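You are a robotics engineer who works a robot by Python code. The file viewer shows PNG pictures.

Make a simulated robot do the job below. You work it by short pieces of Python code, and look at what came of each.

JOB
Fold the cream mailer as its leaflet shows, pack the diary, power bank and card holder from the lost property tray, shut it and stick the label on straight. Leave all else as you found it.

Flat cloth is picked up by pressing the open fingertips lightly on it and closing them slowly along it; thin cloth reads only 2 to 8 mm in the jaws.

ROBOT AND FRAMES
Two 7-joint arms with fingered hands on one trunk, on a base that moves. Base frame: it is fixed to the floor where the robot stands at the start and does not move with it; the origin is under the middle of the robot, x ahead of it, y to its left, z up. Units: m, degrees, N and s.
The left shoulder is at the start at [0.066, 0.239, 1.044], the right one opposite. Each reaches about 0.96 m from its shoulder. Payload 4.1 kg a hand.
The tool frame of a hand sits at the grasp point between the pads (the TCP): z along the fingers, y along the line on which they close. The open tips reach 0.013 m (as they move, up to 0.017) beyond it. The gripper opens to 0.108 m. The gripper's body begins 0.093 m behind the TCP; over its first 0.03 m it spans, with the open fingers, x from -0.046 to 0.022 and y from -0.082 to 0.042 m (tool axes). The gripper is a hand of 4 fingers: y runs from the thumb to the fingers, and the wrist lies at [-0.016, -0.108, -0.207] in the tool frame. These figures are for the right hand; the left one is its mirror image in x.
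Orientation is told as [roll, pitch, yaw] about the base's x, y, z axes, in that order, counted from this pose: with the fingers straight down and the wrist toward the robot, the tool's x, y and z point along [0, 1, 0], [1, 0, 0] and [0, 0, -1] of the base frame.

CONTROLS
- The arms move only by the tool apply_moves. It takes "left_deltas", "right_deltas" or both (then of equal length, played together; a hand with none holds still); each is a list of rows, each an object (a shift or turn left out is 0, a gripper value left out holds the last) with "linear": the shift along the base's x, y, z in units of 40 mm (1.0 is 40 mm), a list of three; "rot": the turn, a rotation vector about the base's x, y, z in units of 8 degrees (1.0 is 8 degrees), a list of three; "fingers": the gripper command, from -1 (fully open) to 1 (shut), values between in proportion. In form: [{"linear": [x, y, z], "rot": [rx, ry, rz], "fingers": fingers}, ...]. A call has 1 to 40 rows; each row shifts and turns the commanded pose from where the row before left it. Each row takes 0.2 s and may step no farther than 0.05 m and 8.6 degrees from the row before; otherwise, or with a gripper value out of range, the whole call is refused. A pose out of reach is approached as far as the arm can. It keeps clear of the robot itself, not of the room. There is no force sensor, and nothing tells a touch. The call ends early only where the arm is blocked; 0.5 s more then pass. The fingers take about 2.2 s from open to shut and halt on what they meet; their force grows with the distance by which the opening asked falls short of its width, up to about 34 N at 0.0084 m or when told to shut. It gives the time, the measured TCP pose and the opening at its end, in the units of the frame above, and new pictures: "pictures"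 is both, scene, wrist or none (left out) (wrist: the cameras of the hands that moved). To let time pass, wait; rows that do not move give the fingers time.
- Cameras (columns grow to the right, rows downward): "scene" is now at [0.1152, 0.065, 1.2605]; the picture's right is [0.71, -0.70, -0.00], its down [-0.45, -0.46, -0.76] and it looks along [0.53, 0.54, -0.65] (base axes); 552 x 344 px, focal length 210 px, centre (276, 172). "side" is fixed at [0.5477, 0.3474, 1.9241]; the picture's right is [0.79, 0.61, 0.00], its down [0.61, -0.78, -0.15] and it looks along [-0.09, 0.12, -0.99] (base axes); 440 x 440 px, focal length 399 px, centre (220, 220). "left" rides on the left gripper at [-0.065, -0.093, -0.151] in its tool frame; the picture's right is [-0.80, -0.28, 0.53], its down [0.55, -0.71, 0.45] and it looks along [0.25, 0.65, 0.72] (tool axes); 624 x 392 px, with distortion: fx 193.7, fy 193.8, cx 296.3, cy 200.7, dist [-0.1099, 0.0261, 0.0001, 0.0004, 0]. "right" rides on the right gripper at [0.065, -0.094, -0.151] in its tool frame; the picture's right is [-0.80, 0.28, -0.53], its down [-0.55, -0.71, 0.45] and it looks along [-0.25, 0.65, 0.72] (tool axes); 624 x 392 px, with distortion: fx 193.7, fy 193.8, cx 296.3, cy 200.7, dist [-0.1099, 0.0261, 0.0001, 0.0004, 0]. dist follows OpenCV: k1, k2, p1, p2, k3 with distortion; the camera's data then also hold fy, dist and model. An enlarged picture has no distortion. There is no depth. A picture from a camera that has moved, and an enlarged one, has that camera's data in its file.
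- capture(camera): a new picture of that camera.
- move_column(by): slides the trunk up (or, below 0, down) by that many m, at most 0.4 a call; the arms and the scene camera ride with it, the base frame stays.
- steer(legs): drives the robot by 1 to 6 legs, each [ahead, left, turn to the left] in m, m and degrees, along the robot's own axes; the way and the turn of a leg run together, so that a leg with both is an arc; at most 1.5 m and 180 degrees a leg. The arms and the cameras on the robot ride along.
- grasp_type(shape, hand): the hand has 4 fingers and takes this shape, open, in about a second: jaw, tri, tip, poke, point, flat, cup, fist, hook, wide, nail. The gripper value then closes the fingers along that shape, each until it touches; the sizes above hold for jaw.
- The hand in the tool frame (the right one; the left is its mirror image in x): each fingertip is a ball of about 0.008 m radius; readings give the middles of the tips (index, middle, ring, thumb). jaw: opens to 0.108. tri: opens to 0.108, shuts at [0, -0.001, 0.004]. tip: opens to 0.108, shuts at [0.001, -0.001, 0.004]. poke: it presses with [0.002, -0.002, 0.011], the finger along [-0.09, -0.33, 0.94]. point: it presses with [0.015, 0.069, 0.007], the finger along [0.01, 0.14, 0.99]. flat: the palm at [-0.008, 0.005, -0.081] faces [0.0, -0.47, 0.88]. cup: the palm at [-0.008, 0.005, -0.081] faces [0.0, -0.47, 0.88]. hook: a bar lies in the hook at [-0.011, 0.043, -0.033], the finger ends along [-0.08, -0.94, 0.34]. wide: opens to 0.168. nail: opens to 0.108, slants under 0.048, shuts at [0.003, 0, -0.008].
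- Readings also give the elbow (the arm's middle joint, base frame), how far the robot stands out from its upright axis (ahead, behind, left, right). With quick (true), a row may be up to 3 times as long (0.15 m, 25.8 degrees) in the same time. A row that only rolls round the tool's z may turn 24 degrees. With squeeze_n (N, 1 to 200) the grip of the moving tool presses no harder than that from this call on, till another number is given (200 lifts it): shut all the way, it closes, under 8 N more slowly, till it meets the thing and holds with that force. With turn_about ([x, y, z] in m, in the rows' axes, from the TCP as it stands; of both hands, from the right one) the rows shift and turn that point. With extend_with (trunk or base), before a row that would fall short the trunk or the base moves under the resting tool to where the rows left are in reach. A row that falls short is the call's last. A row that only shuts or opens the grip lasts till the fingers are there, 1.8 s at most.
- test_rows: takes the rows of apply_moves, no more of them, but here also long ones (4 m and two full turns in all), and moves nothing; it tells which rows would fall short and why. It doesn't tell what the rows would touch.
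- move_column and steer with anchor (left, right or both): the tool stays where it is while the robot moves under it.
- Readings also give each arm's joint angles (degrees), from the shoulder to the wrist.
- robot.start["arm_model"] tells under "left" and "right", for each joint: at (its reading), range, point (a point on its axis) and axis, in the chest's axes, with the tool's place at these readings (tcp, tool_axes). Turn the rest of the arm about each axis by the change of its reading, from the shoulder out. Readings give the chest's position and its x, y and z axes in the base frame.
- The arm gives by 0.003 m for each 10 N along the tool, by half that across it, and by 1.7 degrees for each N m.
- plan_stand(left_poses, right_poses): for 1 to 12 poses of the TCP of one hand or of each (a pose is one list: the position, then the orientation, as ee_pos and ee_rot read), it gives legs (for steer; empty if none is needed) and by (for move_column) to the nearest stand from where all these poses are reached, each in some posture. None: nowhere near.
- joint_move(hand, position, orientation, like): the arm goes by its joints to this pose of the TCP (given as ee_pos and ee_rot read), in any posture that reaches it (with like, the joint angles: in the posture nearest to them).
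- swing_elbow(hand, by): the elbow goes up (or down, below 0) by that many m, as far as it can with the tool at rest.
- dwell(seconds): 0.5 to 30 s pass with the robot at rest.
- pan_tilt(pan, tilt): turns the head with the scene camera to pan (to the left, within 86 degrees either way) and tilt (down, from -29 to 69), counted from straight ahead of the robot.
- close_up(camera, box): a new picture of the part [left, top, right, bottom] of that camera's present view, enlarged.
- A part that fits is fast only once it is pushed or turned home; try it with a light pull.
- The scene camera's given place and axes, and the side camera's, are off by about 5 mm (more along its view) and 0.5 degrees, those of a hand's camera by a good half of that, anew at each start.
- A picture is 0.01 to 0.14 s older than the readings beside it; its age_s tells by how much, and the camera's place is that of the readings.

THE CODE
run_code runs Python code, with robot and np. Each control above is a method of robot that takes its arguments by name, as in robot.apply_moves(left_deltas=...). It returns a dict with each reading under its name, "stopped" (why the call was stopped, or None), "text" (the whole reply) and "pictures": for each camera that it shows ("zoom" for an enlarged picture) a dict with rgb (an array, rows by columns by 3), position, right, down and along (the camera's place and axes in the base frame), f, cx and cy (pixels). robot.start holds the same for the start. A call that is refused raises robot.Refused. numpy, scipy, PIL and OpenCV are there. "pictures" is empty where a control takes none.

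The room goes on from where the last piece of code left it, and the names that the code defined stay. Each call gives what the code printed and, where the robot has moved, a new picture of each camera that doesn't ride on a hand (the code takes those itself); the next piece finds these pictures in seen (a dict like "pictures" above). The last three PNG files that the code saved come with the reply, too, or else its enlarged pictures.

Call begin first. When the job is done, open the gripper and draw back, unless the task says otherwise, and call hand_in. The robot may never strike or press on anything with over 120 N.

Request:
begin()

```text
The code runs in /workdir/runs/start0.
time_s: 0.0
left_ee_pos: [0.4188, 0.487, 1.0616]
left_ee_rot: [-0.1, 0.1, 0.0]
left_width: 0.1078
left_shape: jaw
left_fingertips: [[-0.0085, 0.0616, 0.0034], [0.0099, 0.0623, 0.0039], [0.0276, 0.0619, 0.0003], [0.0068, -0.061, 0.0019]]
left_joint angles: [-11.0, 88.8, 53.3, 130.3, 94.8, -93.6, 37.1]
left_elbow: [0.0657, 0.6218, 1.0589]
right_ee_pos: [0.5571, 0.0527, 1.0061]
right_ee_rot: [-0.1, 0.1, -0.1]
right_width: 0.1077
right_shape: jaw
right_fingertips: [[0.0083, 0.0611, 0.0035], [-0.0106, 0.0629, 0.004], [-0.0283, 0.0624, 0.0007], [-0.0075, -0.0609, 0.0019]]
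right_joint angles: [105.3, 37.3, -67.9, 98.6, -105.8, 92.9, -97.2]
right_elbow: [0.4425, -0.2957, 1.206]
trunk travel left (down, up): [-0.55, 0.39]
robot x, y, heading: [-0.0017, -0.0013, 0.0]
stands out: [0.639, 0.289, 0.697, 0.355]
chest position: [0.0025, 0.0024, 1.0431]
chest axes: [[1.0, 0.0, -0.0031], [0.0, 1.0, -0.002], [0.0031, 0.002, 1.0]]
head pan, tilt: [45.5, 40.3]
at 0 s; pictures: scene, side
```

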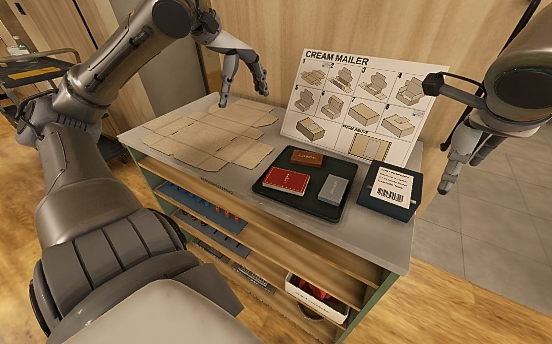

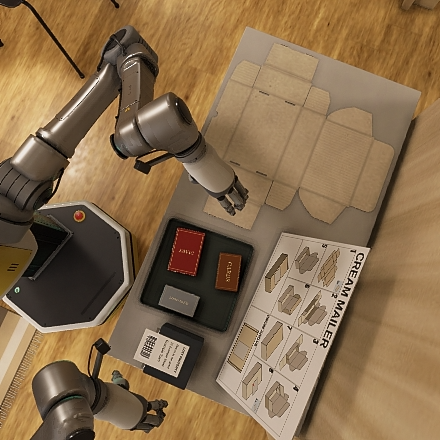

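```python
import numpy as np, cv2
from PIL import Image
def save(p,name):
    Image.fromarray(p['rgb']).save(name)
r=robot.close_up(camera='scene',box=[275,40,445,175]); print(r['text']); save(r['pictures']['zoom'],'a.png'); print(r['pictures']['zoom']['rgb'].shape)
r=robot.close_up(camera='side',box=[210,225,380,440]); save(r['pictures']['zoom'],'b.png')
r=robot.close_up(camera='side',box=[190,25,410,245]); save(r['pictures']['zoom'],'c.png')
print(robot.start.keys()); print(robot.start['arm_model'])
```

```text
2.55 times; it has an f, cx and cy of its own
(344, 552, 3)
dict_keys(['stopped', 'text', 'time_s', 'left_ee_pos', 'left_ee_rot', 'left_width', 'left_shape', 'left_fingertips', 'left_joint angles', 'left_elbow', 'right_ee_pos', 'right_ee_rot', 'right_width', 'right_shape', 'right_fingertips', 'right_joint angles', 'right_elbow', 'trunk travel left (down, up)', 'robot x, y, heading', 'stands out', 'chest position', 'chest axes', 'head pan, tilt', 'pictures', 'arm_model'])
{'left': {'at': [-11.0, 88.79, 53.34, 130.26, 94.76, -93.55, 37.15], 'range': [[-66.0, 170.0], [-23.0, 147.0], [-147.0, 147.0], [2.0, 144.0], [-164.0, 164.0], [-115.0, 115.0], [-172.0, 172.0]], 'point': [[0.0668, 0.1635, 0.0008], [0.0626, 0.237, 0.0014], [0.0557, 0.3517, -0.0002], [0.0626, 0.6208, 0.0176], [0.1389, 0.5821, 0.0871], [0.3039, 0.4983, 0.23], [0.3372, 0.4984, 0.1862]], 'axis': [[0.0009, -0.9547, -0.2975], [0.9822, 0.0567, -0.1791], [0.0602, -0.9981, 0.0137], [0.6816, 0.0311, -0.7311], [-0.5954, 0.6044, -0.5294], [-0.4805, -0.7959, -0.3683], [-0.6058, -0.0024, 0.7956]], 'slides': [False, False, False, False, False, False, False], 'tcp': [0.4131, 0.4827, 0.0235], 'tool_axes': [[0.0, 1.0, 0.0031], [1.0, -0.0001, 0.005], [0.005, 0.0031, -1.0]]}, 'right': {'at': [105.34, 37.29, -67.92,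 98.6, -105.77, 92.88, -97.25], 'range': [[-66.0, 170.0], [-23.0, 147.0], [-147.0, 147.0], [2.0, 144.0], [-164.0, 164.0], [-115.0, 115.0], [-172.0, 172.0]], 'point': [[0.0668, -0.1678, 0.0002], [0.0877, -0.2333, 0.0264], [0.1916, -0.2627, 0.0656], [0.4405, -0.3008, 0.1625], [0.4771, -0.1996, 0.1865], [0.4412, 0.0311, 0.1741], [0.4745, 0.0312, 0.1304]], 'axis': [[-0.0009, -0.9559, 0.2936], [0.2675, -0.2831, -0.921], [0.9046, -0.2556, 0.3412], [-0.3726, -0.0851, 0.9241], [0.0695, 0.9904, 0.1192], [-0.7892, 0.1277, -0.6007], [0.6059, 0.0026, -0.7955]], 'slides': [False, False, False, False, False, False, False], 'tcp': [0.5505, 0.0479, -0.0322], 'tool_axes': [[-0.0003, 1.0, 0.003], [1.0, 0.0003, 0.0051], [0.0051, 0.003, -1.0]]}}
at 0 s; pictures: a.png, b.png, c.png
```

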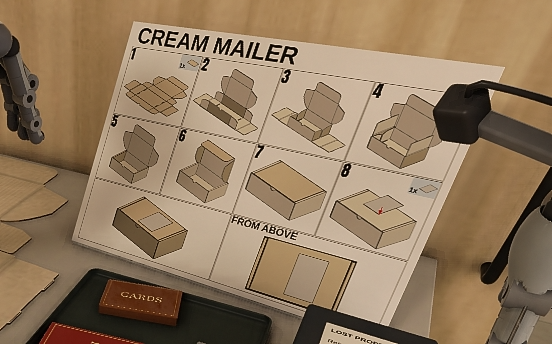

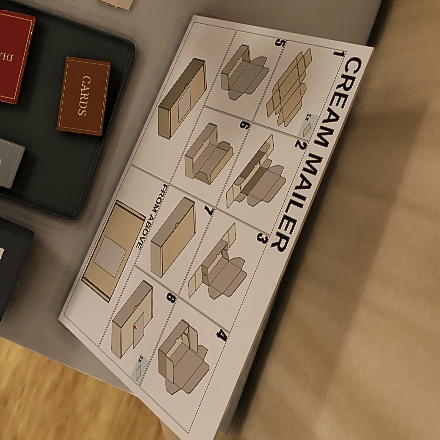

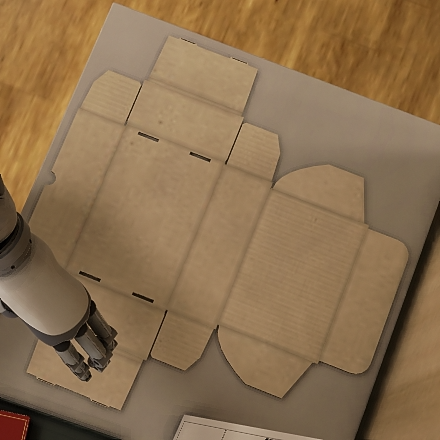

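```python
def zoom(cam,box,name,sc=2):
    r=robot.close_up(camera=cam,box=box); p=r['pictures']['zoom']
    im=Image.fromarray(p['rgb']); 
    if sc!=1: im=im.resize((int(im.width*sc),int(im.height*sc)),Image.BICUBIC)
    im.save(name); return p
zoom('scene',[290,58,370,108],'a.png')
zoom('scene',[350,65,430,115],'b.png')
zoom('scene',[285,85,365,140],'c.png')
```

```text
at 0 s; pictures: a.png, b.png, c.png
```

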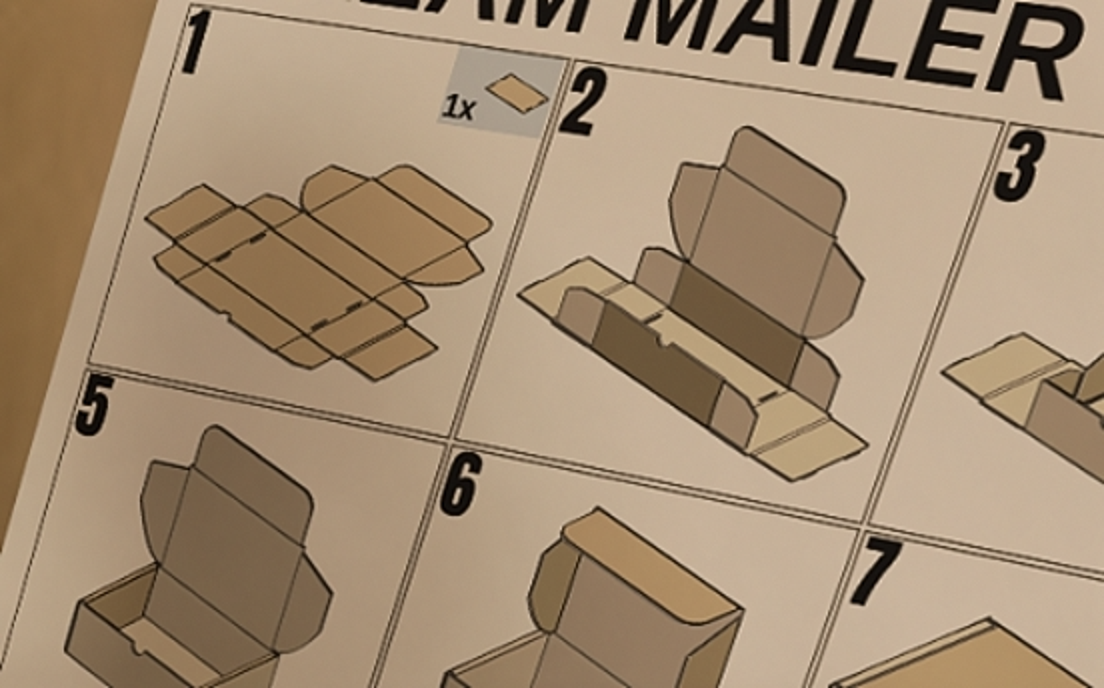

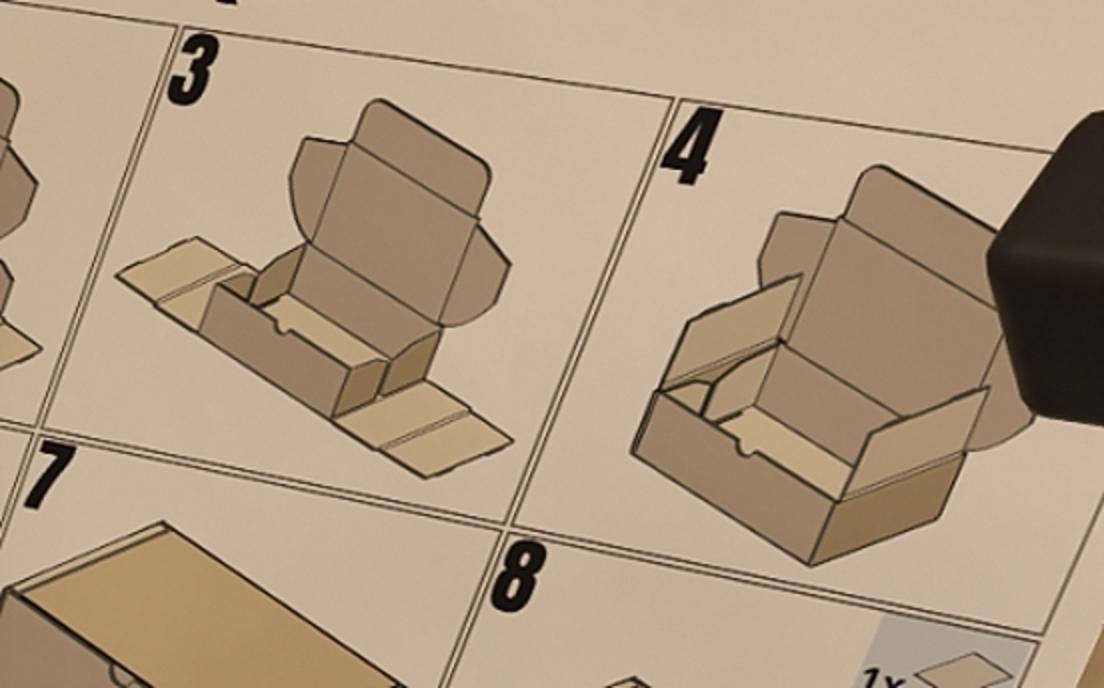

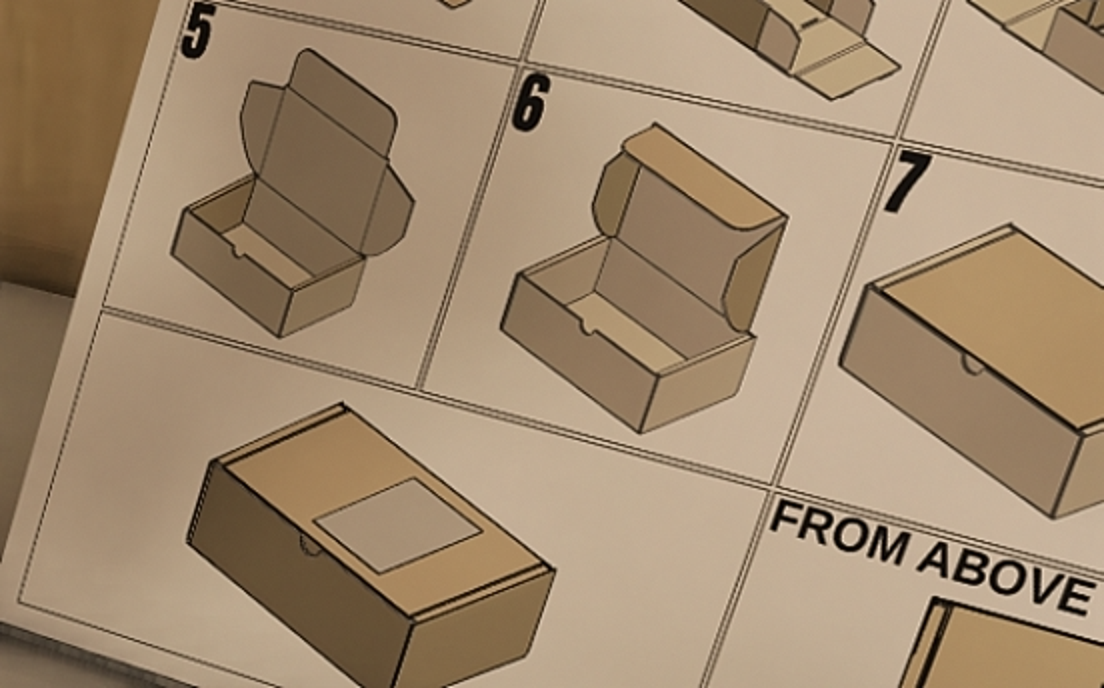

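```python
zoom('scene',[335,100,425,170],'a.png')
zoom('scene',[345,150,435,225],'b.png')
zoom('side',[120,210,265,400],'c.png')
```

```text
at 0 s; pictures: a.png, b.png, c.png
```

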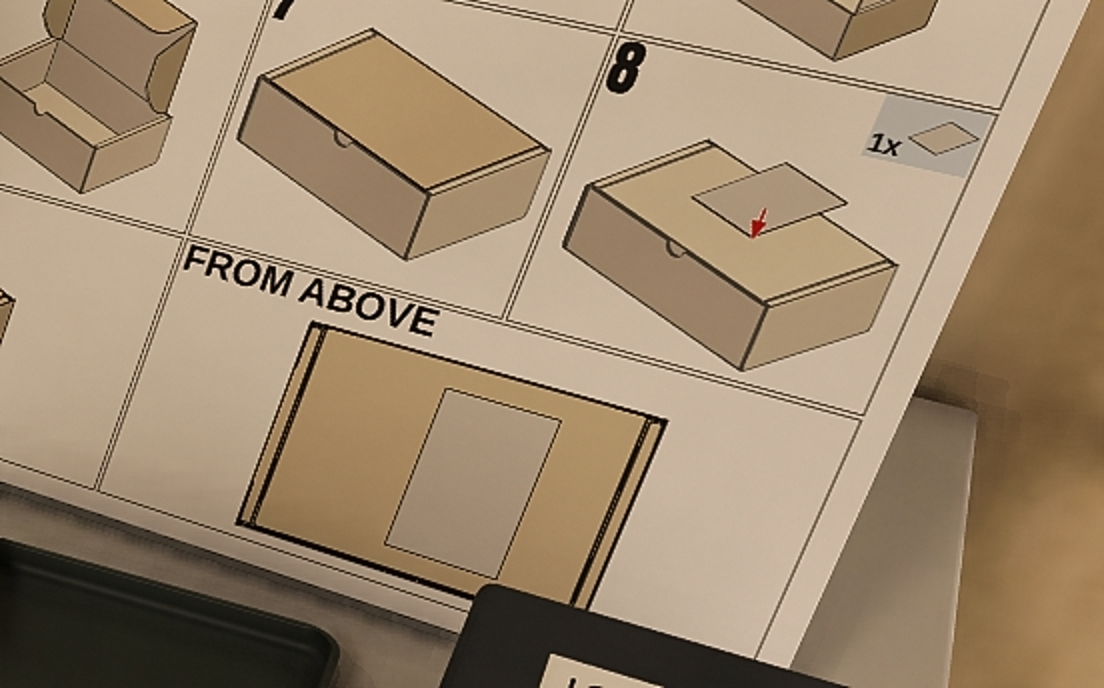

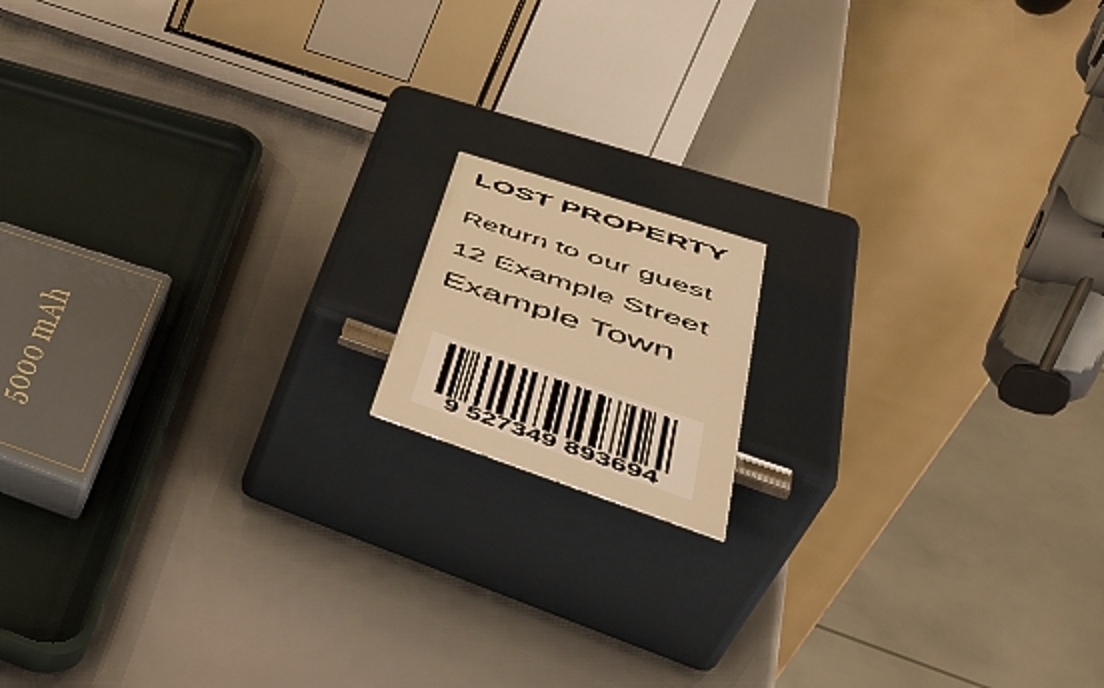

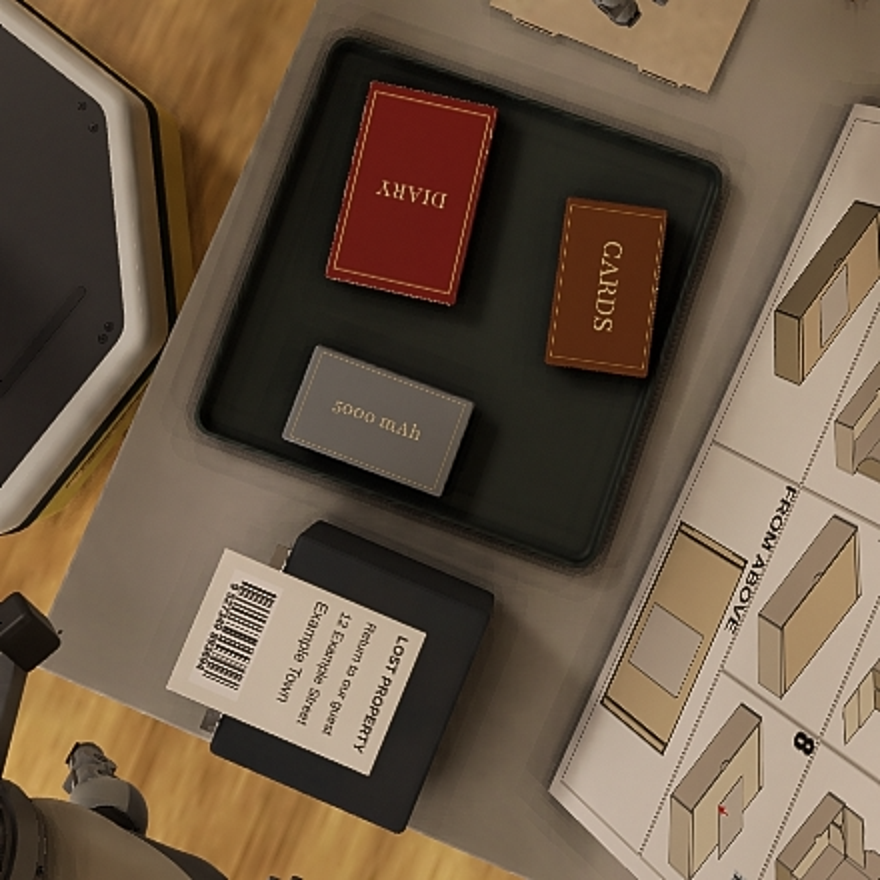

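```python
def ray(p,u,v):
    if p.get('dist') is not None and np.any(np.array(p.get('dist'))!=0):
        K=np.array([[p['f'],0,p['cx']],[0,p.get('fy',p['f']),p['cy']],[0,0,1]])
        x,y=cv2.undistortPointsIter(np.array([[[u,v]]],float),K,np.array(p['dist'],float),None,None,(3,100,1e-9))[0,0]
    else:
        x=(u-p['cx'])/p['f']; y=(v-p['cy'])/p['f']
    d=np.array(p['right'])*x+np.array(p['down'])*y+np.array(p['along'])
    return np.array(p['position'],float),d/np.linalg.norm(d)
def onz(p,u,v,z):
    o,d=ray(p,u,v); return o+d*(z-o[2])/d[2]
def tri(*obs):
    A=np.zeros((3,3));b=np.zeros(3);R=[]
    for p,u,v in obs:
        o,d=ray(p,u,v);M=np.eye(3)-np.outer(d,d);A+=M;b+=M@o;R.append((M,o))
    x=np.linalg.solve(A,b)
    return x,[float(np.linalg.norm(M@(x-o))) for M,o in R]
def proj(p,X):
    X=np.atleast_2d(np.array(X,float))-np.array(p['position'])
    c=np.stack([X@np.array(p['right']),X@np.array(p['down']),X@np.array(p['along'])],1)
    x=c[:,0]/c[:,2];y=c[:,1]/c[:,2]
    if p.get('dist') is not None:
        k=p['dist'];r2=x*x+y*y;s=1+k[0]*r2+k[1]*r2*r2
        x,y=x*s+2*k[2]*x*y+k[3]*(r2+2*x*x),y*s+k[2]*(r2+2*y*y)+2*k[3]*x*y
    return np.stack([p['cx']+p['f']*x,p['cy']+p.get('fy',p['f'])*y],1)
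np.set_printoptions(precision=4,suppress=True,linewidth=150)
S0=robot.start['pictures']
print({k:v for k,v in S0['scene'].items() if k!='rgb'})
print({k:v for k,v in S0['side'].items() if k!='rgb'})
pa=zoom('scene',[130,85,295,188],'a.png')
pb=zoom('side',[185,25,405,245],'b.png')
print({k:v for k,v in pa.items() if k!='rgb'})
```

```text
{'position': array([0.1152, 0.065 , 1.2605]), 'right': array([ 0.7138, -0.7003, -0.0008]), 'down': array([-0.4549, -0.4628, -0.7608]), 'along': array([ 0.5325,  0.5435, -0.6489]), 'f': 210.4, 'cx': 276.0, 'cy': 172.0, 'age_s': 0.031}
{'position': array([0.5477, 0.3474, 1.9241]), 'right': array([0.7908, 0.6121, 0.    ]), 'down': array([ 0.6051, -0.7819, -0.15  ]), 'along': array([-0.0918,  0.1186, -0.9887]), 'f': 399.2, 'cx': 220.0, 'cy': 220.0, 'age_s': 0.013}
{'position': array([0.1152, 0.065 , 1.2605]), 'right': array([ 0.7138, -0.7003, -0.0008]), 'down': array([-0.4549, -0.4628, -0.7608]), 'along': array([ 0.5325,  0.5435, -0.6489]), 'f': 702.8, 'cx': 488.1, 'cy': 290.6, 'age_s': 0.031}
at 0 s; pictures: a.png, b.png
```

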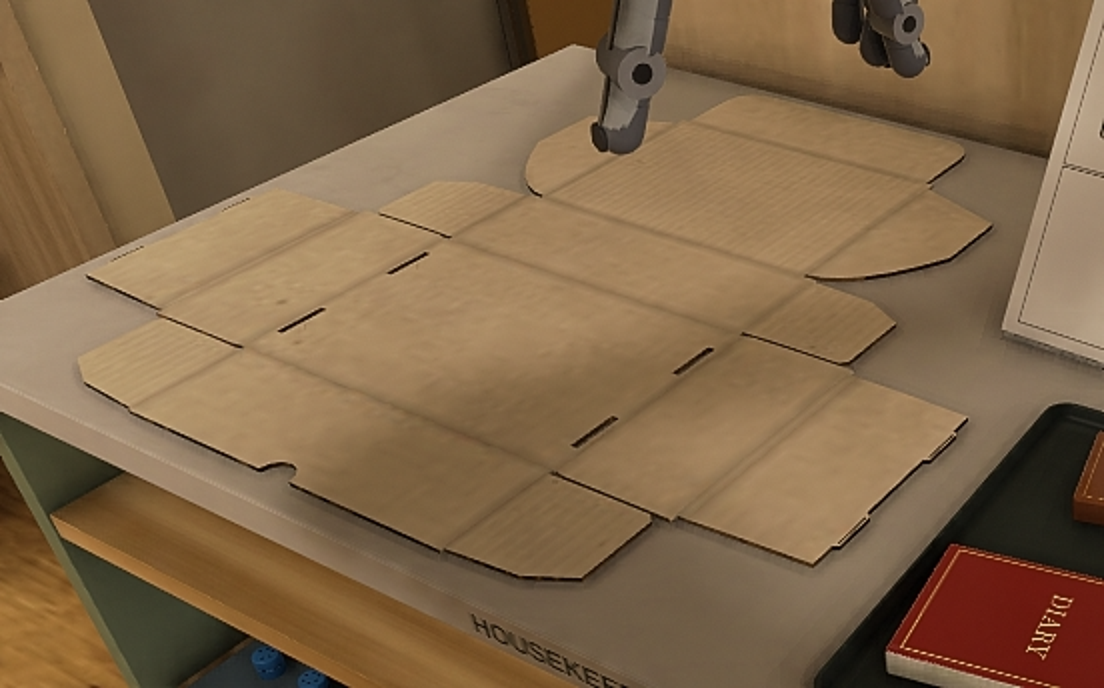

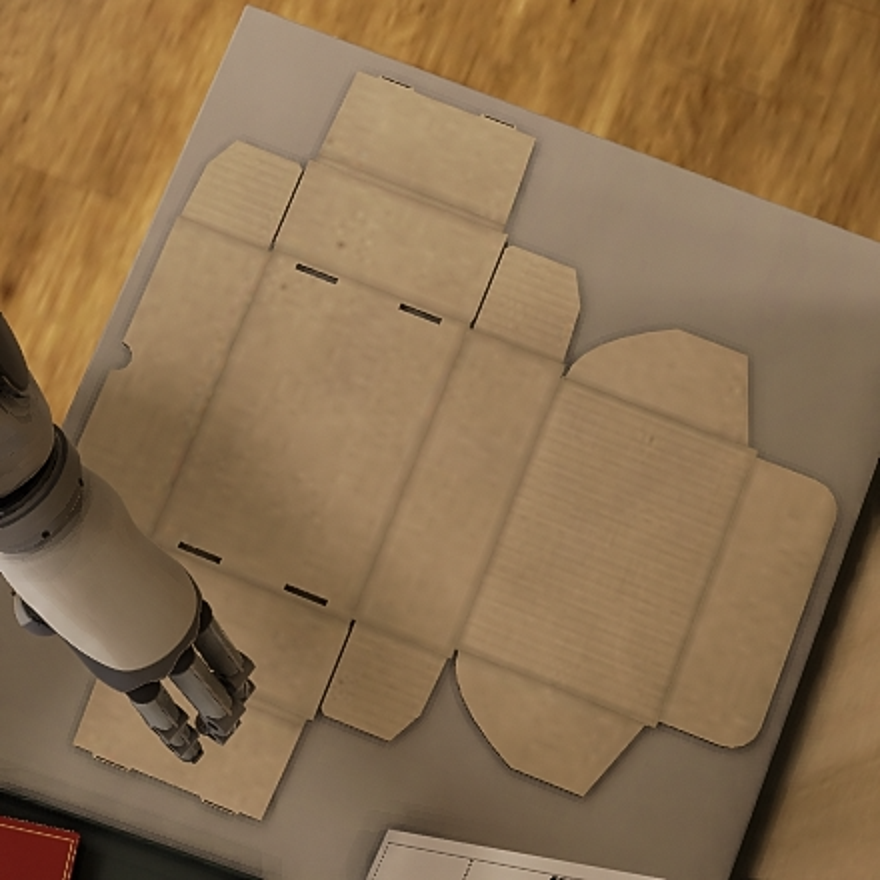

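```python
def T2(a,b):
    return tri((pa,(a[0]+.5)/2-.5,(a[1]+.5)/2-.5),(pb,(b[0]+.5)/2-.5,(b[1]+.5)/2-.5))
pts={'slotLF':((301,320),(316,273)),'slotLB':((408,263),(420,313)),'slotRF':((594,432),(199,552)),'slotRB':((693,361),(306,595)),
'baseLF':((243,347),(272,249)),'baseLB':((451,237),(472,327)),'baseRB':((741,333),(353,620)),'RinF':((815,563),(75,744)),'RinB':((968,419),(262,820)),
'LinF':((86,275),(360,71)),'lidR':((930,186),(657,724)),'tabcorner':((574,44),(247,6)),'dustR':((991,226),(583,796))}
for k,(a,b) in pts.items(): print(k,*T2(a,b))
```

```text
slotLF [0.3291 0.836  0.8591] [0.005070613398894346, 0.005070613398894253]
slotLB [0.4049 0.8568 0.8589] [0.005097868851775237, 0.005097868851775326]
slotRF [0.3864 0.6234 0.8587] [0.004071358451445176, 0.004071358451445119]
slotRB [0.4626 0.6443 0.8582] [0.0037509391473215096, 0.0037509391473213153]
baseLF [0.2936 0.8317 0.8583] [0.005303041336161495, 0.005303041336161341]
baseLB [0.4403 0.8706 0.8586] [0.005487313837855122, 0.005487313837855249]
baseRB [0.4988 0.6496 0.8585] [0.00397282168036399, 0.003972821680363988]
RinF [0.4009 0.4654 0.8579] [0.0035744803043069383, 0.0035744803043070666]
RinB [0.5321 0.5017 0.8561] [0.0034876764164967896, 0.0034876764164968954]
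LinF [0.2614 0.9807 0.8577] [0.005341417359417023, 0.005341417359416933]
lidR [0.7056 0.7178 0.8561] [0.004536023437291777, 0.004536023437291848]
tabcorner [0.3542 0.7185 1.1039] [0.12664188389795142, 0.12664188389795136]
dustR [0.6937 0.6473 0.8561] [0.0035895626796314467, 0.0035895626796315716]
at 0 s; pictures: none, as the robot has not moved
```

```python
import time
from scipy.spatial.transform import Rotation as Rot
ps=S0['side']
for n,(u,v) in {'FL':(247,26.5),'BL':(421,91),'FR':(107,360),'leafBL':(281,232),'leafBR':(217,380)}.items(): print(n,onz(ps,u,v,0.855))
r=robot.move_column(by=0.25); print(r['text'])
r=robot.pan_tilt(pan=75,tilt=55); save(r['pictures']['scene'],'a.png')
save(robot.capture(camera='left')['pictures']['left'],'b.png')
save(robot.capture(camera='right')['pictures']['right'],'c.png')
```

```text
FL [0.1607 0.9765 0.855 ]
BL [0.6737 1.12   0.855 ]
FR [0.4415 0.0097 0.855 ]
leafBL [0.5985 0.5504 0.855 ]
leafBR [0.6953 0.1442 0.855 ]
time_s: 3.5
left_ee_pos: [0.4208, 0.4869, 1.3109]
left_ee_rot: [-0.1, 0.2, 0.0]
left_width: 0.1078
left_shape: jaw
left_fingertips: [[-0.0085, 0.0616, 0.0034], [0.0099, 0.0623, 0.0039], [0.0276, 0.0619, 0.0003], [0.0068, -0.061, 0.0019]]
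left_joint angles: [-11.0, 88.8, 53.5, 130.3, 94.9, -93.7, 37.2]
left_elbow: [0.0667, 0.624, 1.3063]
right_ee_pos: [0.5571, 0.0519, 1.2552]
right_ee_rot: [-0.1, 0.1, -0.1]
right_width: 0.1077
right_shape: jaw
right_fingertips: [[0.0083, 0.0611, 0.0035], [-0.0106, 0.0629, 0.004], [-0.0283, 0.0624, 0.0007], [-0.0075, -0.0609, 0.0019]]
right_joint angles: [105.4, 37.4, -67.9, 98.7, -105.6, 92.9, -97.3]
right_elbow: [0.4464, -0.2998, 1.4543]
trunk travel left (down, up): [-0.8, 0.14]
robot x, y, heading: [-0.0017, -0.0013, 0.0]
stands out: [0.639, 0.289, 0.698, 0.355]
chest position: [0.0051, 0.0025, 1.293]
chest axes: [[1.0, 0.0, -0.0032], [0.0, 1.0, -0.0021], [0.0032, 0.0021, 1.0]]
head pan, tilt: [45.5, 40.3]
at 5 s; pictures: scene, side, a.png, b.png, c.png
```

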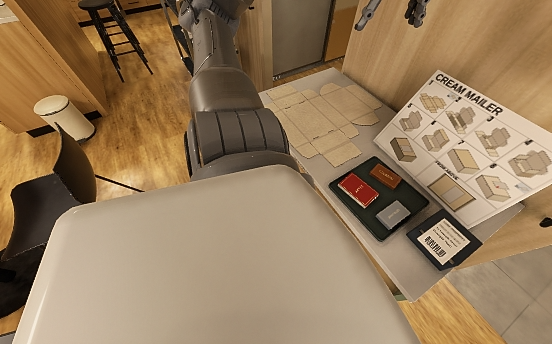

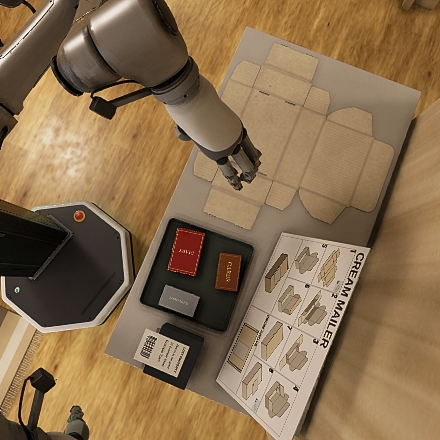

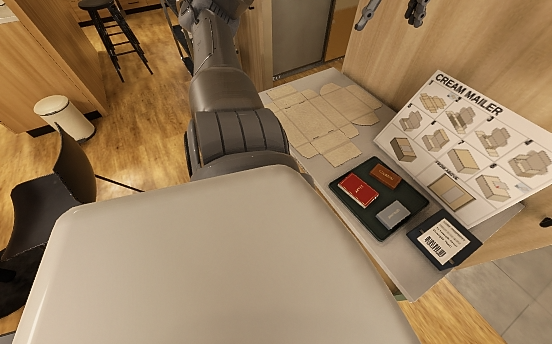

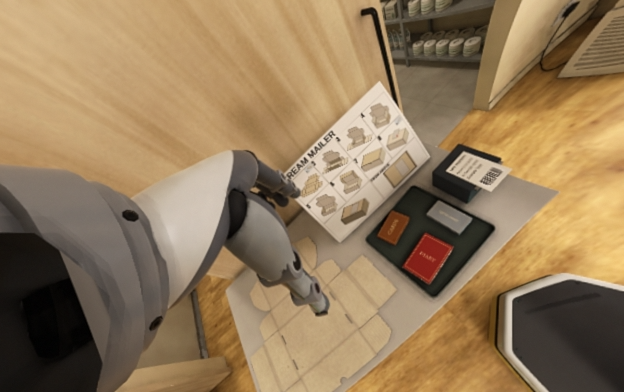

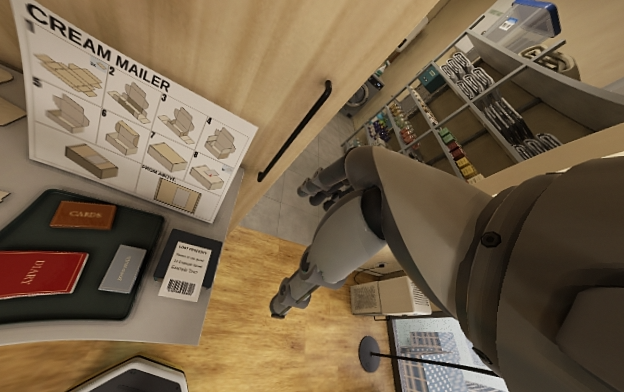

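```python
ps=seen['side']; pc=seen['scene']
for n,(u,v) in {'leg':(82,77),'leg2':(117,7)}.items(): print(n,onz(ps,u,v,0.0))
for n,(u,v) in {'leg':(143,190),'bin':(80,142),'counter':(115,112),'stool':(150,72)}.items(): print(n,onz(pc,u,v,0.0))
for n,(u,v) in {'seatcorner':(96,203),'seat':(20,185)}.items(): print(n,onz(pc,u,v,0.45))
print(onz(pc,57,125,0.8))
for (u,v) in [(100,203),(128,230),(135,285),(100,325),(45,331),(0,310)]: print('base',onz(ps,u,v,0.25))
r=robot.pan_tilt(pan=86,tilt=45); save(r['pictures']['scene'],'a.png')
```

```text
leg [-0.6499  0.7324  0.    ]
leg2 [-0.7624  1.1475  0.    ]
leg [-0.7544  1.1892  0.    ]
bin [-1.3885  1.9101  0.    ]
counter [-1.1354  2.2963  0.    ]
stool [-0.8269  3.0297  0.    ]
seatcorner [-0.7453  0.8326  0.45  ]
seat [-1.1961  1.0734  0.45  ]
[-0.7364  1.0732  0.8   ]
base [-0.0578  0.2927  0.25  ]
base [0.111  0.2765 0.25  ]
base [0.2806 0.1176 0.25  ]
base [ 0.2703 -0.094   0.25  ]
base [ 0.1087 -0.2491  0.25  ]
base [-0.0928 -0.2993  0.25  ]
at 6 s; pictures: scene, side, a.png
```

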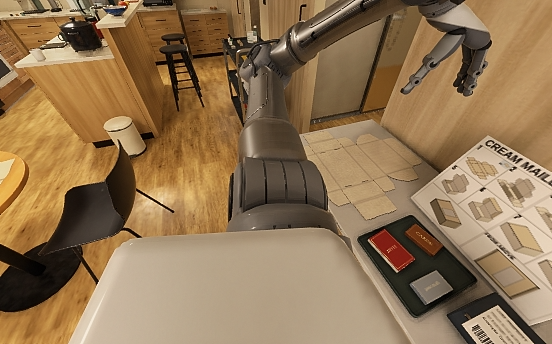

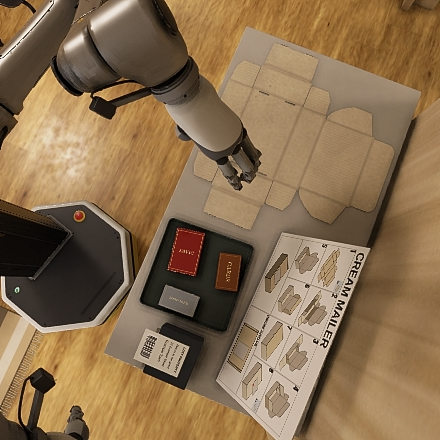

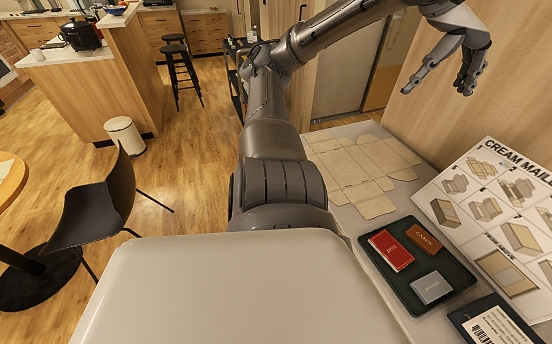

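```python
r=robot.steer(legs=[[0,0,15.5],[0,0.60,0]]); print(r['text'])
r=robot.pan_tilt(pan=0,tilt=52)
```

```text
time_s: 10.9
left_ee_pos: [0.118, 1.1591, 1.313]
left_ee_rot: [0.0, 0.2, 15.2]
left_width: 0.1078
left_shape: jaw
left_fingertips: [[-0.0085, 0.0616, 0.0034], [0.0099, 0.0623, 0.0039], [0.0276, 0.0619, 0.0003], [0.0068, -0.061, 0.0019]]
left_joint angles: [-10.9, 89.0, 53.5, 130.2, 95.0, -93.7, 37.3]
left_elbow: [-0.26, 1.198, 1.3094]
right_ee_pos: [0.3642, 0.7743, 1.2572]
right_ee_rot: [-0.1, 0.1, 15.3]
right_width: 0.1077
right_shape: jaw
right_fingertips: [[0.0083, 0.0611, 0.0035], [-0.0106, 0.0629, 0.004], [-0.0283, 0.0624, 0.0007], [-0.0075, -0.0609, 0.0019]]
right_joint angles: [105.4, 37.4, -67.9, 98.6, -105.6, 92.9, -97.3]
right_elbow: [0.346, 0.4082, 1.455]
trunk travel left (down, up): [-0.799, 0.141]
robot x, y, heading: [-0.1601, 0.5813, 15.4]
stands out: [0.639, 0.289, 0.696, 0.357]
chest position: [-0.1561, 0.5831, 1.2911]
chest axes: [[0.9648, 0.2631, -0.0031], [-0.2631, 0.9648, -0.001], [0.0027, 0.0018, 1.0]]
head pan, tilt: [86.0, 45.1]
at 13 s; pictures: scene, side
```

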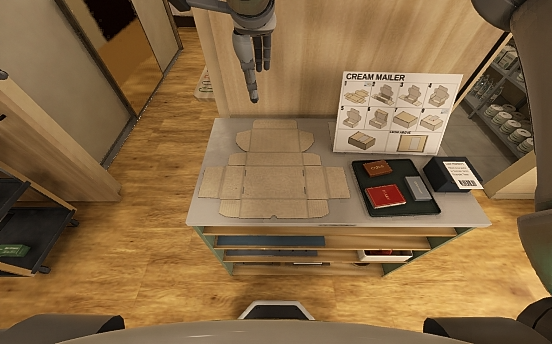

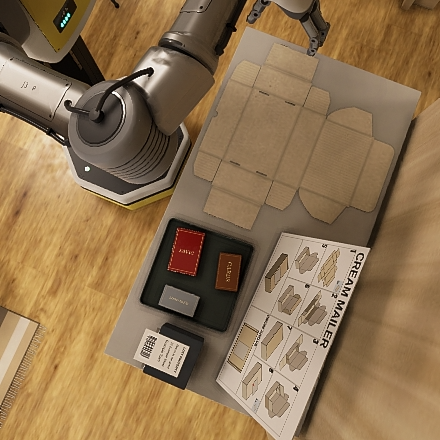

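```python
TH=np.radians(15.1); O=np.array([0.396,0.740,0.855])
RT=Rot.from_euler('z',TH).as_matrix()
R0=np.array([[0,1,0],[1,0,0],[0,0,-1.]]).T
def toB(P): return np.array(P,float)@RT.T+O
def toT(P): return (np.array(P,float)-O)@RT
def Rx(a): return Rot.from_euler('x',a,degrees=True).as_matrix()
def Ry(a): return Rot.from_euler('y',a,degrees=True).as_matrix()
def Rz(a): return Rot.from_euler('z',a,degrees=True).as_matrix()
def ori(roll=0,pitch=0,yaw=0): return Rz(yaw)@Ry(pitch)@Rx(roll)@R0
def rpy(R): return Rot.from_matrix(R@R0.T).as_euler('xyz',degrees=True)
last={}
def upd(r):
    for k in r:
        if k not in('pictures','text'): last[k]=r[k]
    return r
def meas(h):
    return toT(last[h+'_ee_pos']), RT.T@ori(*last[h+'_ee_rot'])
cmd={}
def sync(h=None):
    for hh in ([h] if h else ['left','right']): cmd[hh]=meas(hh)
def tips(h):
    p,R=meas(h); return np.array(last[h+'_fingertips'])@R.T+p
def st(hs=('left','right')):
    for h in hs:
        p,R=meas(h); e=Rot.from_matrix(R@cmd[h][1].T).as_rotvec(degrees=True)
        print(h,'pos',p*1000,'rpy',rpy(R).round(1),'err',((p-cmd[h][0])*1000).round(1),e.round(1),'w',last[h+'_width'],last[h+'_shape'],'J',last[h+'_joint angles'])
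def interp(a,b,t):
    rv=Rot.from_matrix(b[1]@a[1].T).as_rotvec()
    return (a[0]+(b[0]-a[0])*t, Rot.from_rotvec(rv*t).as_matrix()@a[1])
def nsteps(a,b,v,w):
    return max(1,int(np.ceil(max(np.linalg.norm(b[0]-a[0])/v, np.degrees(Rot.from_matrix(b[1]@a[1].T).magnitude())/w)-1e-6)))
def mkrows(start,poses,f=None):
    rows=[];a=start
    for i,b in enumerate(poses):
        row={'linear':[float(x) for x in RT@(b[0]-a[0])/0.04],'rot':[float(x) for x in RT@Rot.from_matrix(b[1]@a[1].T).as_rotvec(degrees=True)/8]}
        if f is not None:
            fi=f[i] if hasattr(f,'__len__') else f
            if fi is not None: row['fingers']=float(fi)
        rows.append(row);a=b
    return rows
class Stop(Exception): pass
def expand(L,Rr,v,w):
    W={h:x for h,x in (('left',L),('right',Rr)) if x is not None}
    for h in W:
        if isinstance(W[h],tuple): W[h]=[W[h]]
    n=max(len(x) for x in W.values()); out={h:[] for h in W}; cur={h:cmd[h] for h in W}
    for i in range(n):
        tg={}
        for h in W:
            x=W[h][min(i,len(W[h])-1)]
            tg[h]=(cur[h][0] if x[0] is None else np.array(x[0],float), cur[h][1] if x[1] is None else x[1])
        k=max(nsteps(cur[h],tg[h],v,w) for h in W)
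        for h in W:
            out[h]+=[interp(cur[h],tg[h],(j+1)/k) for j in range(k)]; cur[h]=tg[h]
    return out
def go(L=None,R=None,v=0.025,w=6,fl=None,fr=None,strict=True,**kw):
    out=expand(L,R,v,w); n=len(next(iter(out.values())))
    for s in range(0,n,40):
        a={h+'_deltas':mkrows(cmd[h],out[h][s:s+40],fl if h=='left' else fr) for h in out}
        r=upd(robot.apply_moves(**a,**kw))
        if r['stopped']:
            print('STOPPED',r['stopped']); sync(); st()
            if strict: raise Stop(r['stopped'])
            return r
        for h in out: cmd[h]=out[h][s:s+40][-1]
    return r
def test(L=None,R=None):
    out=expand(L,R,0.2,30)
    r=robot.test_rows(**{h+'_deltas':mkrows(cmd[h],out[h]) for h in out}); print(r['text']); return r
def grip(h,f,n=1,**kw):
    r=upd(robot.apply_moves(**{h+'_deltas':[{'fingers':float(f)}]+[{} for _ in range(n-1)]},**kw)); 
    if r['stopped']: print('STOPPED',r['stopped'])
    return r
def shape(h,s): return upd(robot.grasp_type(shape=s,hand=h))
def jm(h,p,R,like=None):
    kw={} if like is None else {'like':list(like)}
    r=upd(robot.joint_move(hand=h,position=[float(x) for x in toB(p)],orientation=[float(x) for x in rpy(RT@R)],**kw))
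    if r['stopped']: print('STOPPED',r['stopped'])
    sync(h); return r
def cap(cam,name=None,sc=2):
    p=robot.capture(camera=cam)['pictures'][cam]
    if name:
        im=Image.fromarray(p['rgb']); im.resize((int(im.width*sc),int(im.height*sc)),Image.BICUBIC).save(name)
    return p
def pT(p,u,v,z=0.0,sc=2): return toT(onz(p,(u+.5)/sc-.5,(v+.5)/sc-.5,z+O[2]))
def triT(*obs,sc=2):
    x,e=tri(*[(p,(u+.5)/sc-.5,(v+.5)/sc-.5) for p,u,v in obs]); return toT(x),np.round(np.array(e)*1000,1)
upd(robot.dwell(seconds=0.5)); sync(); st()
test(L=([-0.05,0.22,0.25],ori()),R=([-0.05,-0.22,0.25],ori()))
```

```text
left pos [-158.9558  478.4275  457.    ] rpy [-0.1  0.1  0.3] err [0. 0. 0.] [0. 0. 0.] w 0.1078 jaw J [-11.0, 88.9, 53.5, 130.2, 95.0, -93.7, 37.2]
right pos [-21.4388  43.3828 401.3   ] rpy [-0.2  0.1  0.2] err [0. 0. 0.] [0. 0. 0.] w 0.1077 jaw J [105.5, 37.3, -67.9, 98.6, -105.6, 93.0, -97.3]
every row is in reach
left fingertips at the last pose, as now bent (base frame): [[0.35, 0.944, 1.102], [0.346, 0.963, 1.102], [0.342, 0.98, 1.106], [0.228, 0.928, 1.104]]
right fingertips at the last pose, as now bent (base frame): [[0.461, 0.538, 1.103], [0.466, 0.52, 1.103], [0.471, 0.503, 1.106], [0.347, 0.491, 1.104]]
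at 13 s; pictures: scene, side
```

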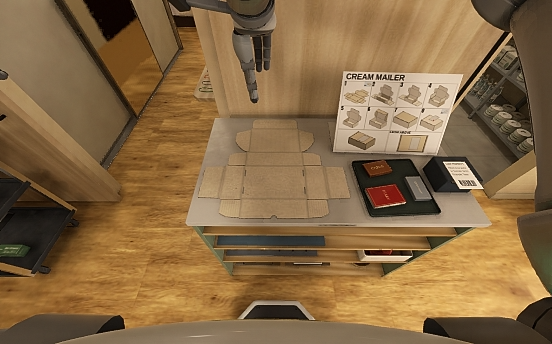

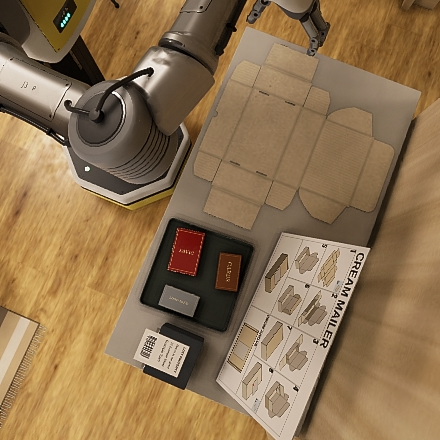

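```python
go(L=([-0.05,0.20,0.20],ori()),R=([-0.05,-0.20,0.20],ori())); st()
pl=cap('left','a.png'); pr=cap('right','b.png')
print(last['left_elbow'],last['right_elbow'],last['chest position'])
```

```text
left pos [-52.8594 203.7035 206.9   ] rpy [ 0.2  0.2 -0.3] err [-2.9  3.7  6.9] [ 0.2  0.2 -0.3] w 0.1078 jaw J [-65.3, 146.6, 45.3, 137.0, 34.8, -50.2, 115.2]
right pos [ -51.7452 -201.373   201.6   ] rpy [-0.1  0.1  0.2] err [-1.7 -1.4  1.6] [-0.1  0.1  0.2] w 0.1077 jaw J [78.9, 70.4, -76.3, 127.8, -124.7, 73.3, -98.0]
[-0.0003, 1.1181, 1.4738] [0.3087, 0.1654, 1.3518] [-0.1553, 0.5812, 1.2892]
at 18 s; pictures: scene, side, a.png, b.png
```

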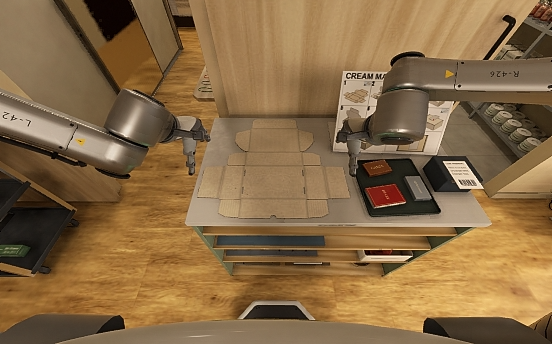

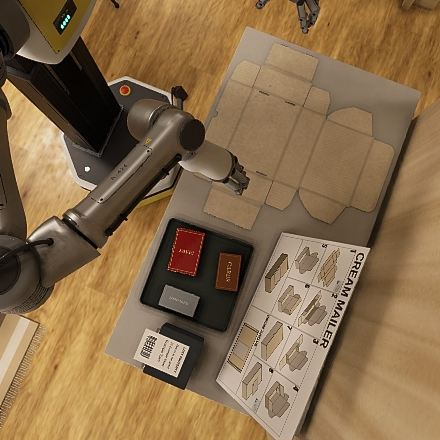

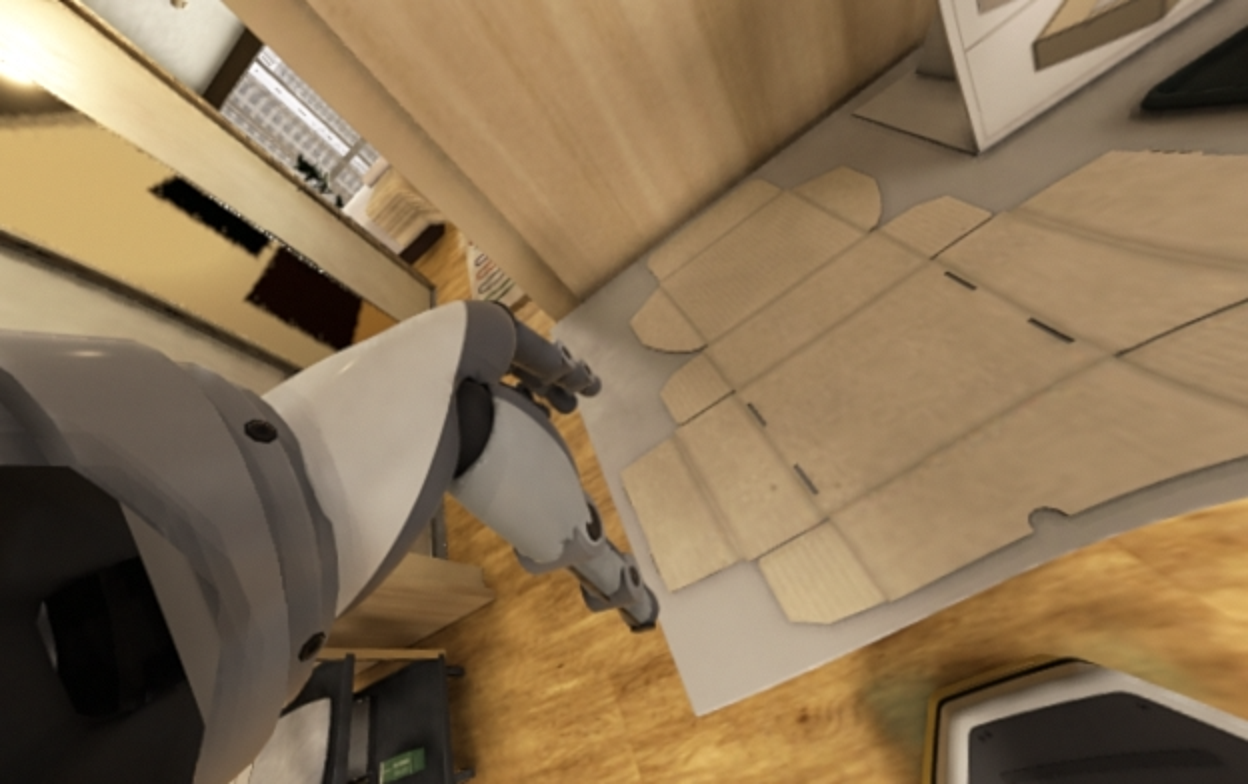

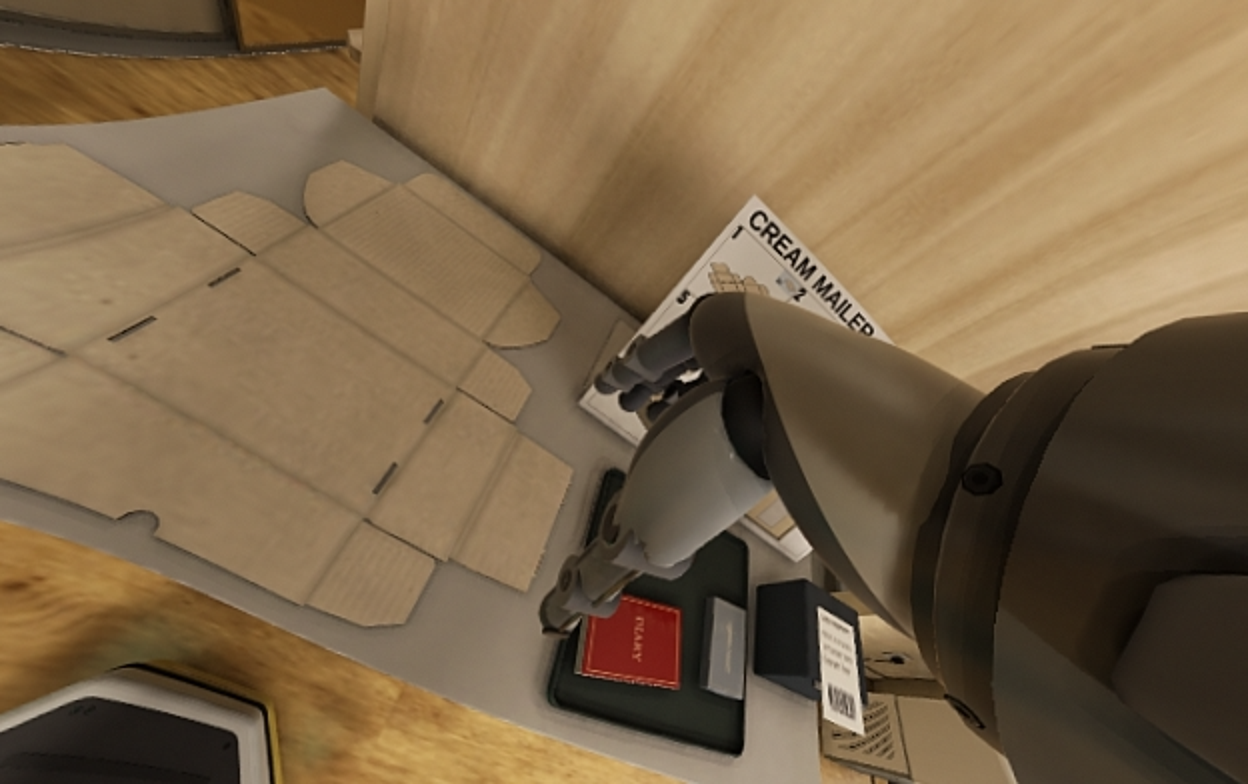

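```python
AM=robot.start['arm_model']
from scipy.optimize import least_squares
def chest():
    C=np.array(last['chest axes']).T  # columns = axes
    return np.array(last['chest position']),C
def fk(h,q,full=False,dz=0):
    m=AM[h]; R=np.eye(3); t=np.zeros(3); pts=[]
    for i in range(7):
        a=np.array(m['axis'][i]);a=a/np.linalg.norm(a); p=np.array(m['point'][i])
        pts.append(R@p+t)
        Ri=Rot.from_rotvec(a*np.radians(q[i]-m['at'][i])).as_matrix()
        t=t+R@(p-Ri@p); R=R@Ri
    P=R@np.array(m['tcp'])+t; Q=R@np.array(m['tool_axes']).T
    c,C=chest(); c=c+[0,0,dz]
    if full: return toT(C@P+c),RT.T@C@Q,toT(np.array(pts)@C.T+c)
    return toT(C@P+c),RT.T@C@Q
print(last['chest axes'])
for h in ['left','right']:
    p,R,pts=fk(h,last[h+'_joint angles'],True); print(p,rpy(R),meas(h)[0]); print(pts)
```

```text
[[0.9648, 0.263, -0.0035], [-0.263, 0.9648, 0.0], [0.0034, 0.0009, 1.0]]
[-0.0562  0.2014  0.2073] [ 0.3235 -0.118  -0.4233] [-0.0529  0.2037  0.2069]
[[-0.5073  0.154   0.4348]
 [-0.5272  0.2238  0.4471]
 [-0.4611  0.2997  0.5026]
 [-0.2819  0.4669  0.6154]
 [-0.2385  0.4009  0.5385]
 [-0.1647  0.2172  0.4142]
 [-0.1315  0.2172  0.3703]]
[-0.0551 -0.2026  0.2019] [-0.0125 -0.0721  0.1817] [-0.0517 -0.2014  0.2016]
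[[-0.5064 -0.1773  0.4342]
 [-0.4849 -0.2457  0.4508]
 [-0.4171 -0.3374  0.4651]
 [-0.2336 -0.5328  0.4957]
 [-0.1741 -0.4411  0.4811]
 [-0.1636 -0.2191  0.4087]
 [-0.1304 -0.219   0.3649]]
at 18 s; pictures: none, as the robot has not moved
```

```python
LIM=np.array(AM['left']['range'])
def ik(h,p,R,q0,dz=0,wc=0.002):
    mid=LIM.mean(1); hw=(LIM[:,1]-LIM[:,0])/2
    def f(q):
        P,Q=fk(h,q,dz=dz)
        return np.r_[(P-p)*10,Rot.from_matrix(Q@R.T).as_rotvec()*2,wc*((q-mid)/hw)**3*5]
    s=least_squares(f,np.clip(q0,LIM[:,0]+1,LIM[:,1]-1),bounds=(LIM[:,0],LIM[:,1]),x_scale=50,max_nfev=60)
    q=s.x; return q,np.linalg.norm(s.fun[:6]),np.min(np.minimum(q-LIM[:,0],LIM[:,1]-q))
def iks(h,p,R,n=12,dz=0):
    rng=np.random.default_rng(0); out=[]
    for i in range(n):
        q,e,m=ik(h,np.array(p,float),R,rng.uniform(LIM[:,0],LIM[:,1]),dz)
        if e<0.01 and not any(np.abs(q-o[0]).max()<15 for o in out): out.append((q,m))
    out.sort(key=lambda x:-x[1])
    for q,m in out: print(q.round(0),'margin',round(m),'elbow',fk(h,q,True,dz)[2][3].round(2))
    return out
t=time.time()
for h,s in (('left',1),('right',-1)):
    print(h); iks(h,[-0.05,0.2*s,0.2],ori(),8); print(); iks(h,[0,0.05*s,0.02],ori(),8)
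print(time.time()-t)
```

```text
left
[  70.   72.  -67.  127. -125.   74. -104.] margin 17 elbow [-0.25  0.53  0.47]
[  83.   73.  -83.  127. -124.   67.  -98.] margin 17 elbow [-0.25  0.52  0.52]
[  96.   74. -118.  143.   32.  -62.  110.] margin 1 elbow [-0.25  0.51  0.56]

[  82.   37. -100.  102. -140.   64.  -77.] margin 24 elbow [-0.12  0.33  0.43]
right
[  79.   70.  -77.  127. -125.   73.  -98.] margin 17 elbow [-0.23 -0.53  0.5 ]
[ 104.   68. -125.  142.   32.  -61.  117.] margin 2 elbow [-0.23 -0.5   0.58]

[  82.   34. -100.  101. -139.   66.  -76.] margin 25 elbow [-0.11 -0.34  0.42]
[  89.   32. -125.  114.   27.  -62.  134.] margin 22 elbow [-0.11 -0.32  0.45]
3.514209032058716
at 18 s; pictures: none, as the robot has not moved
```

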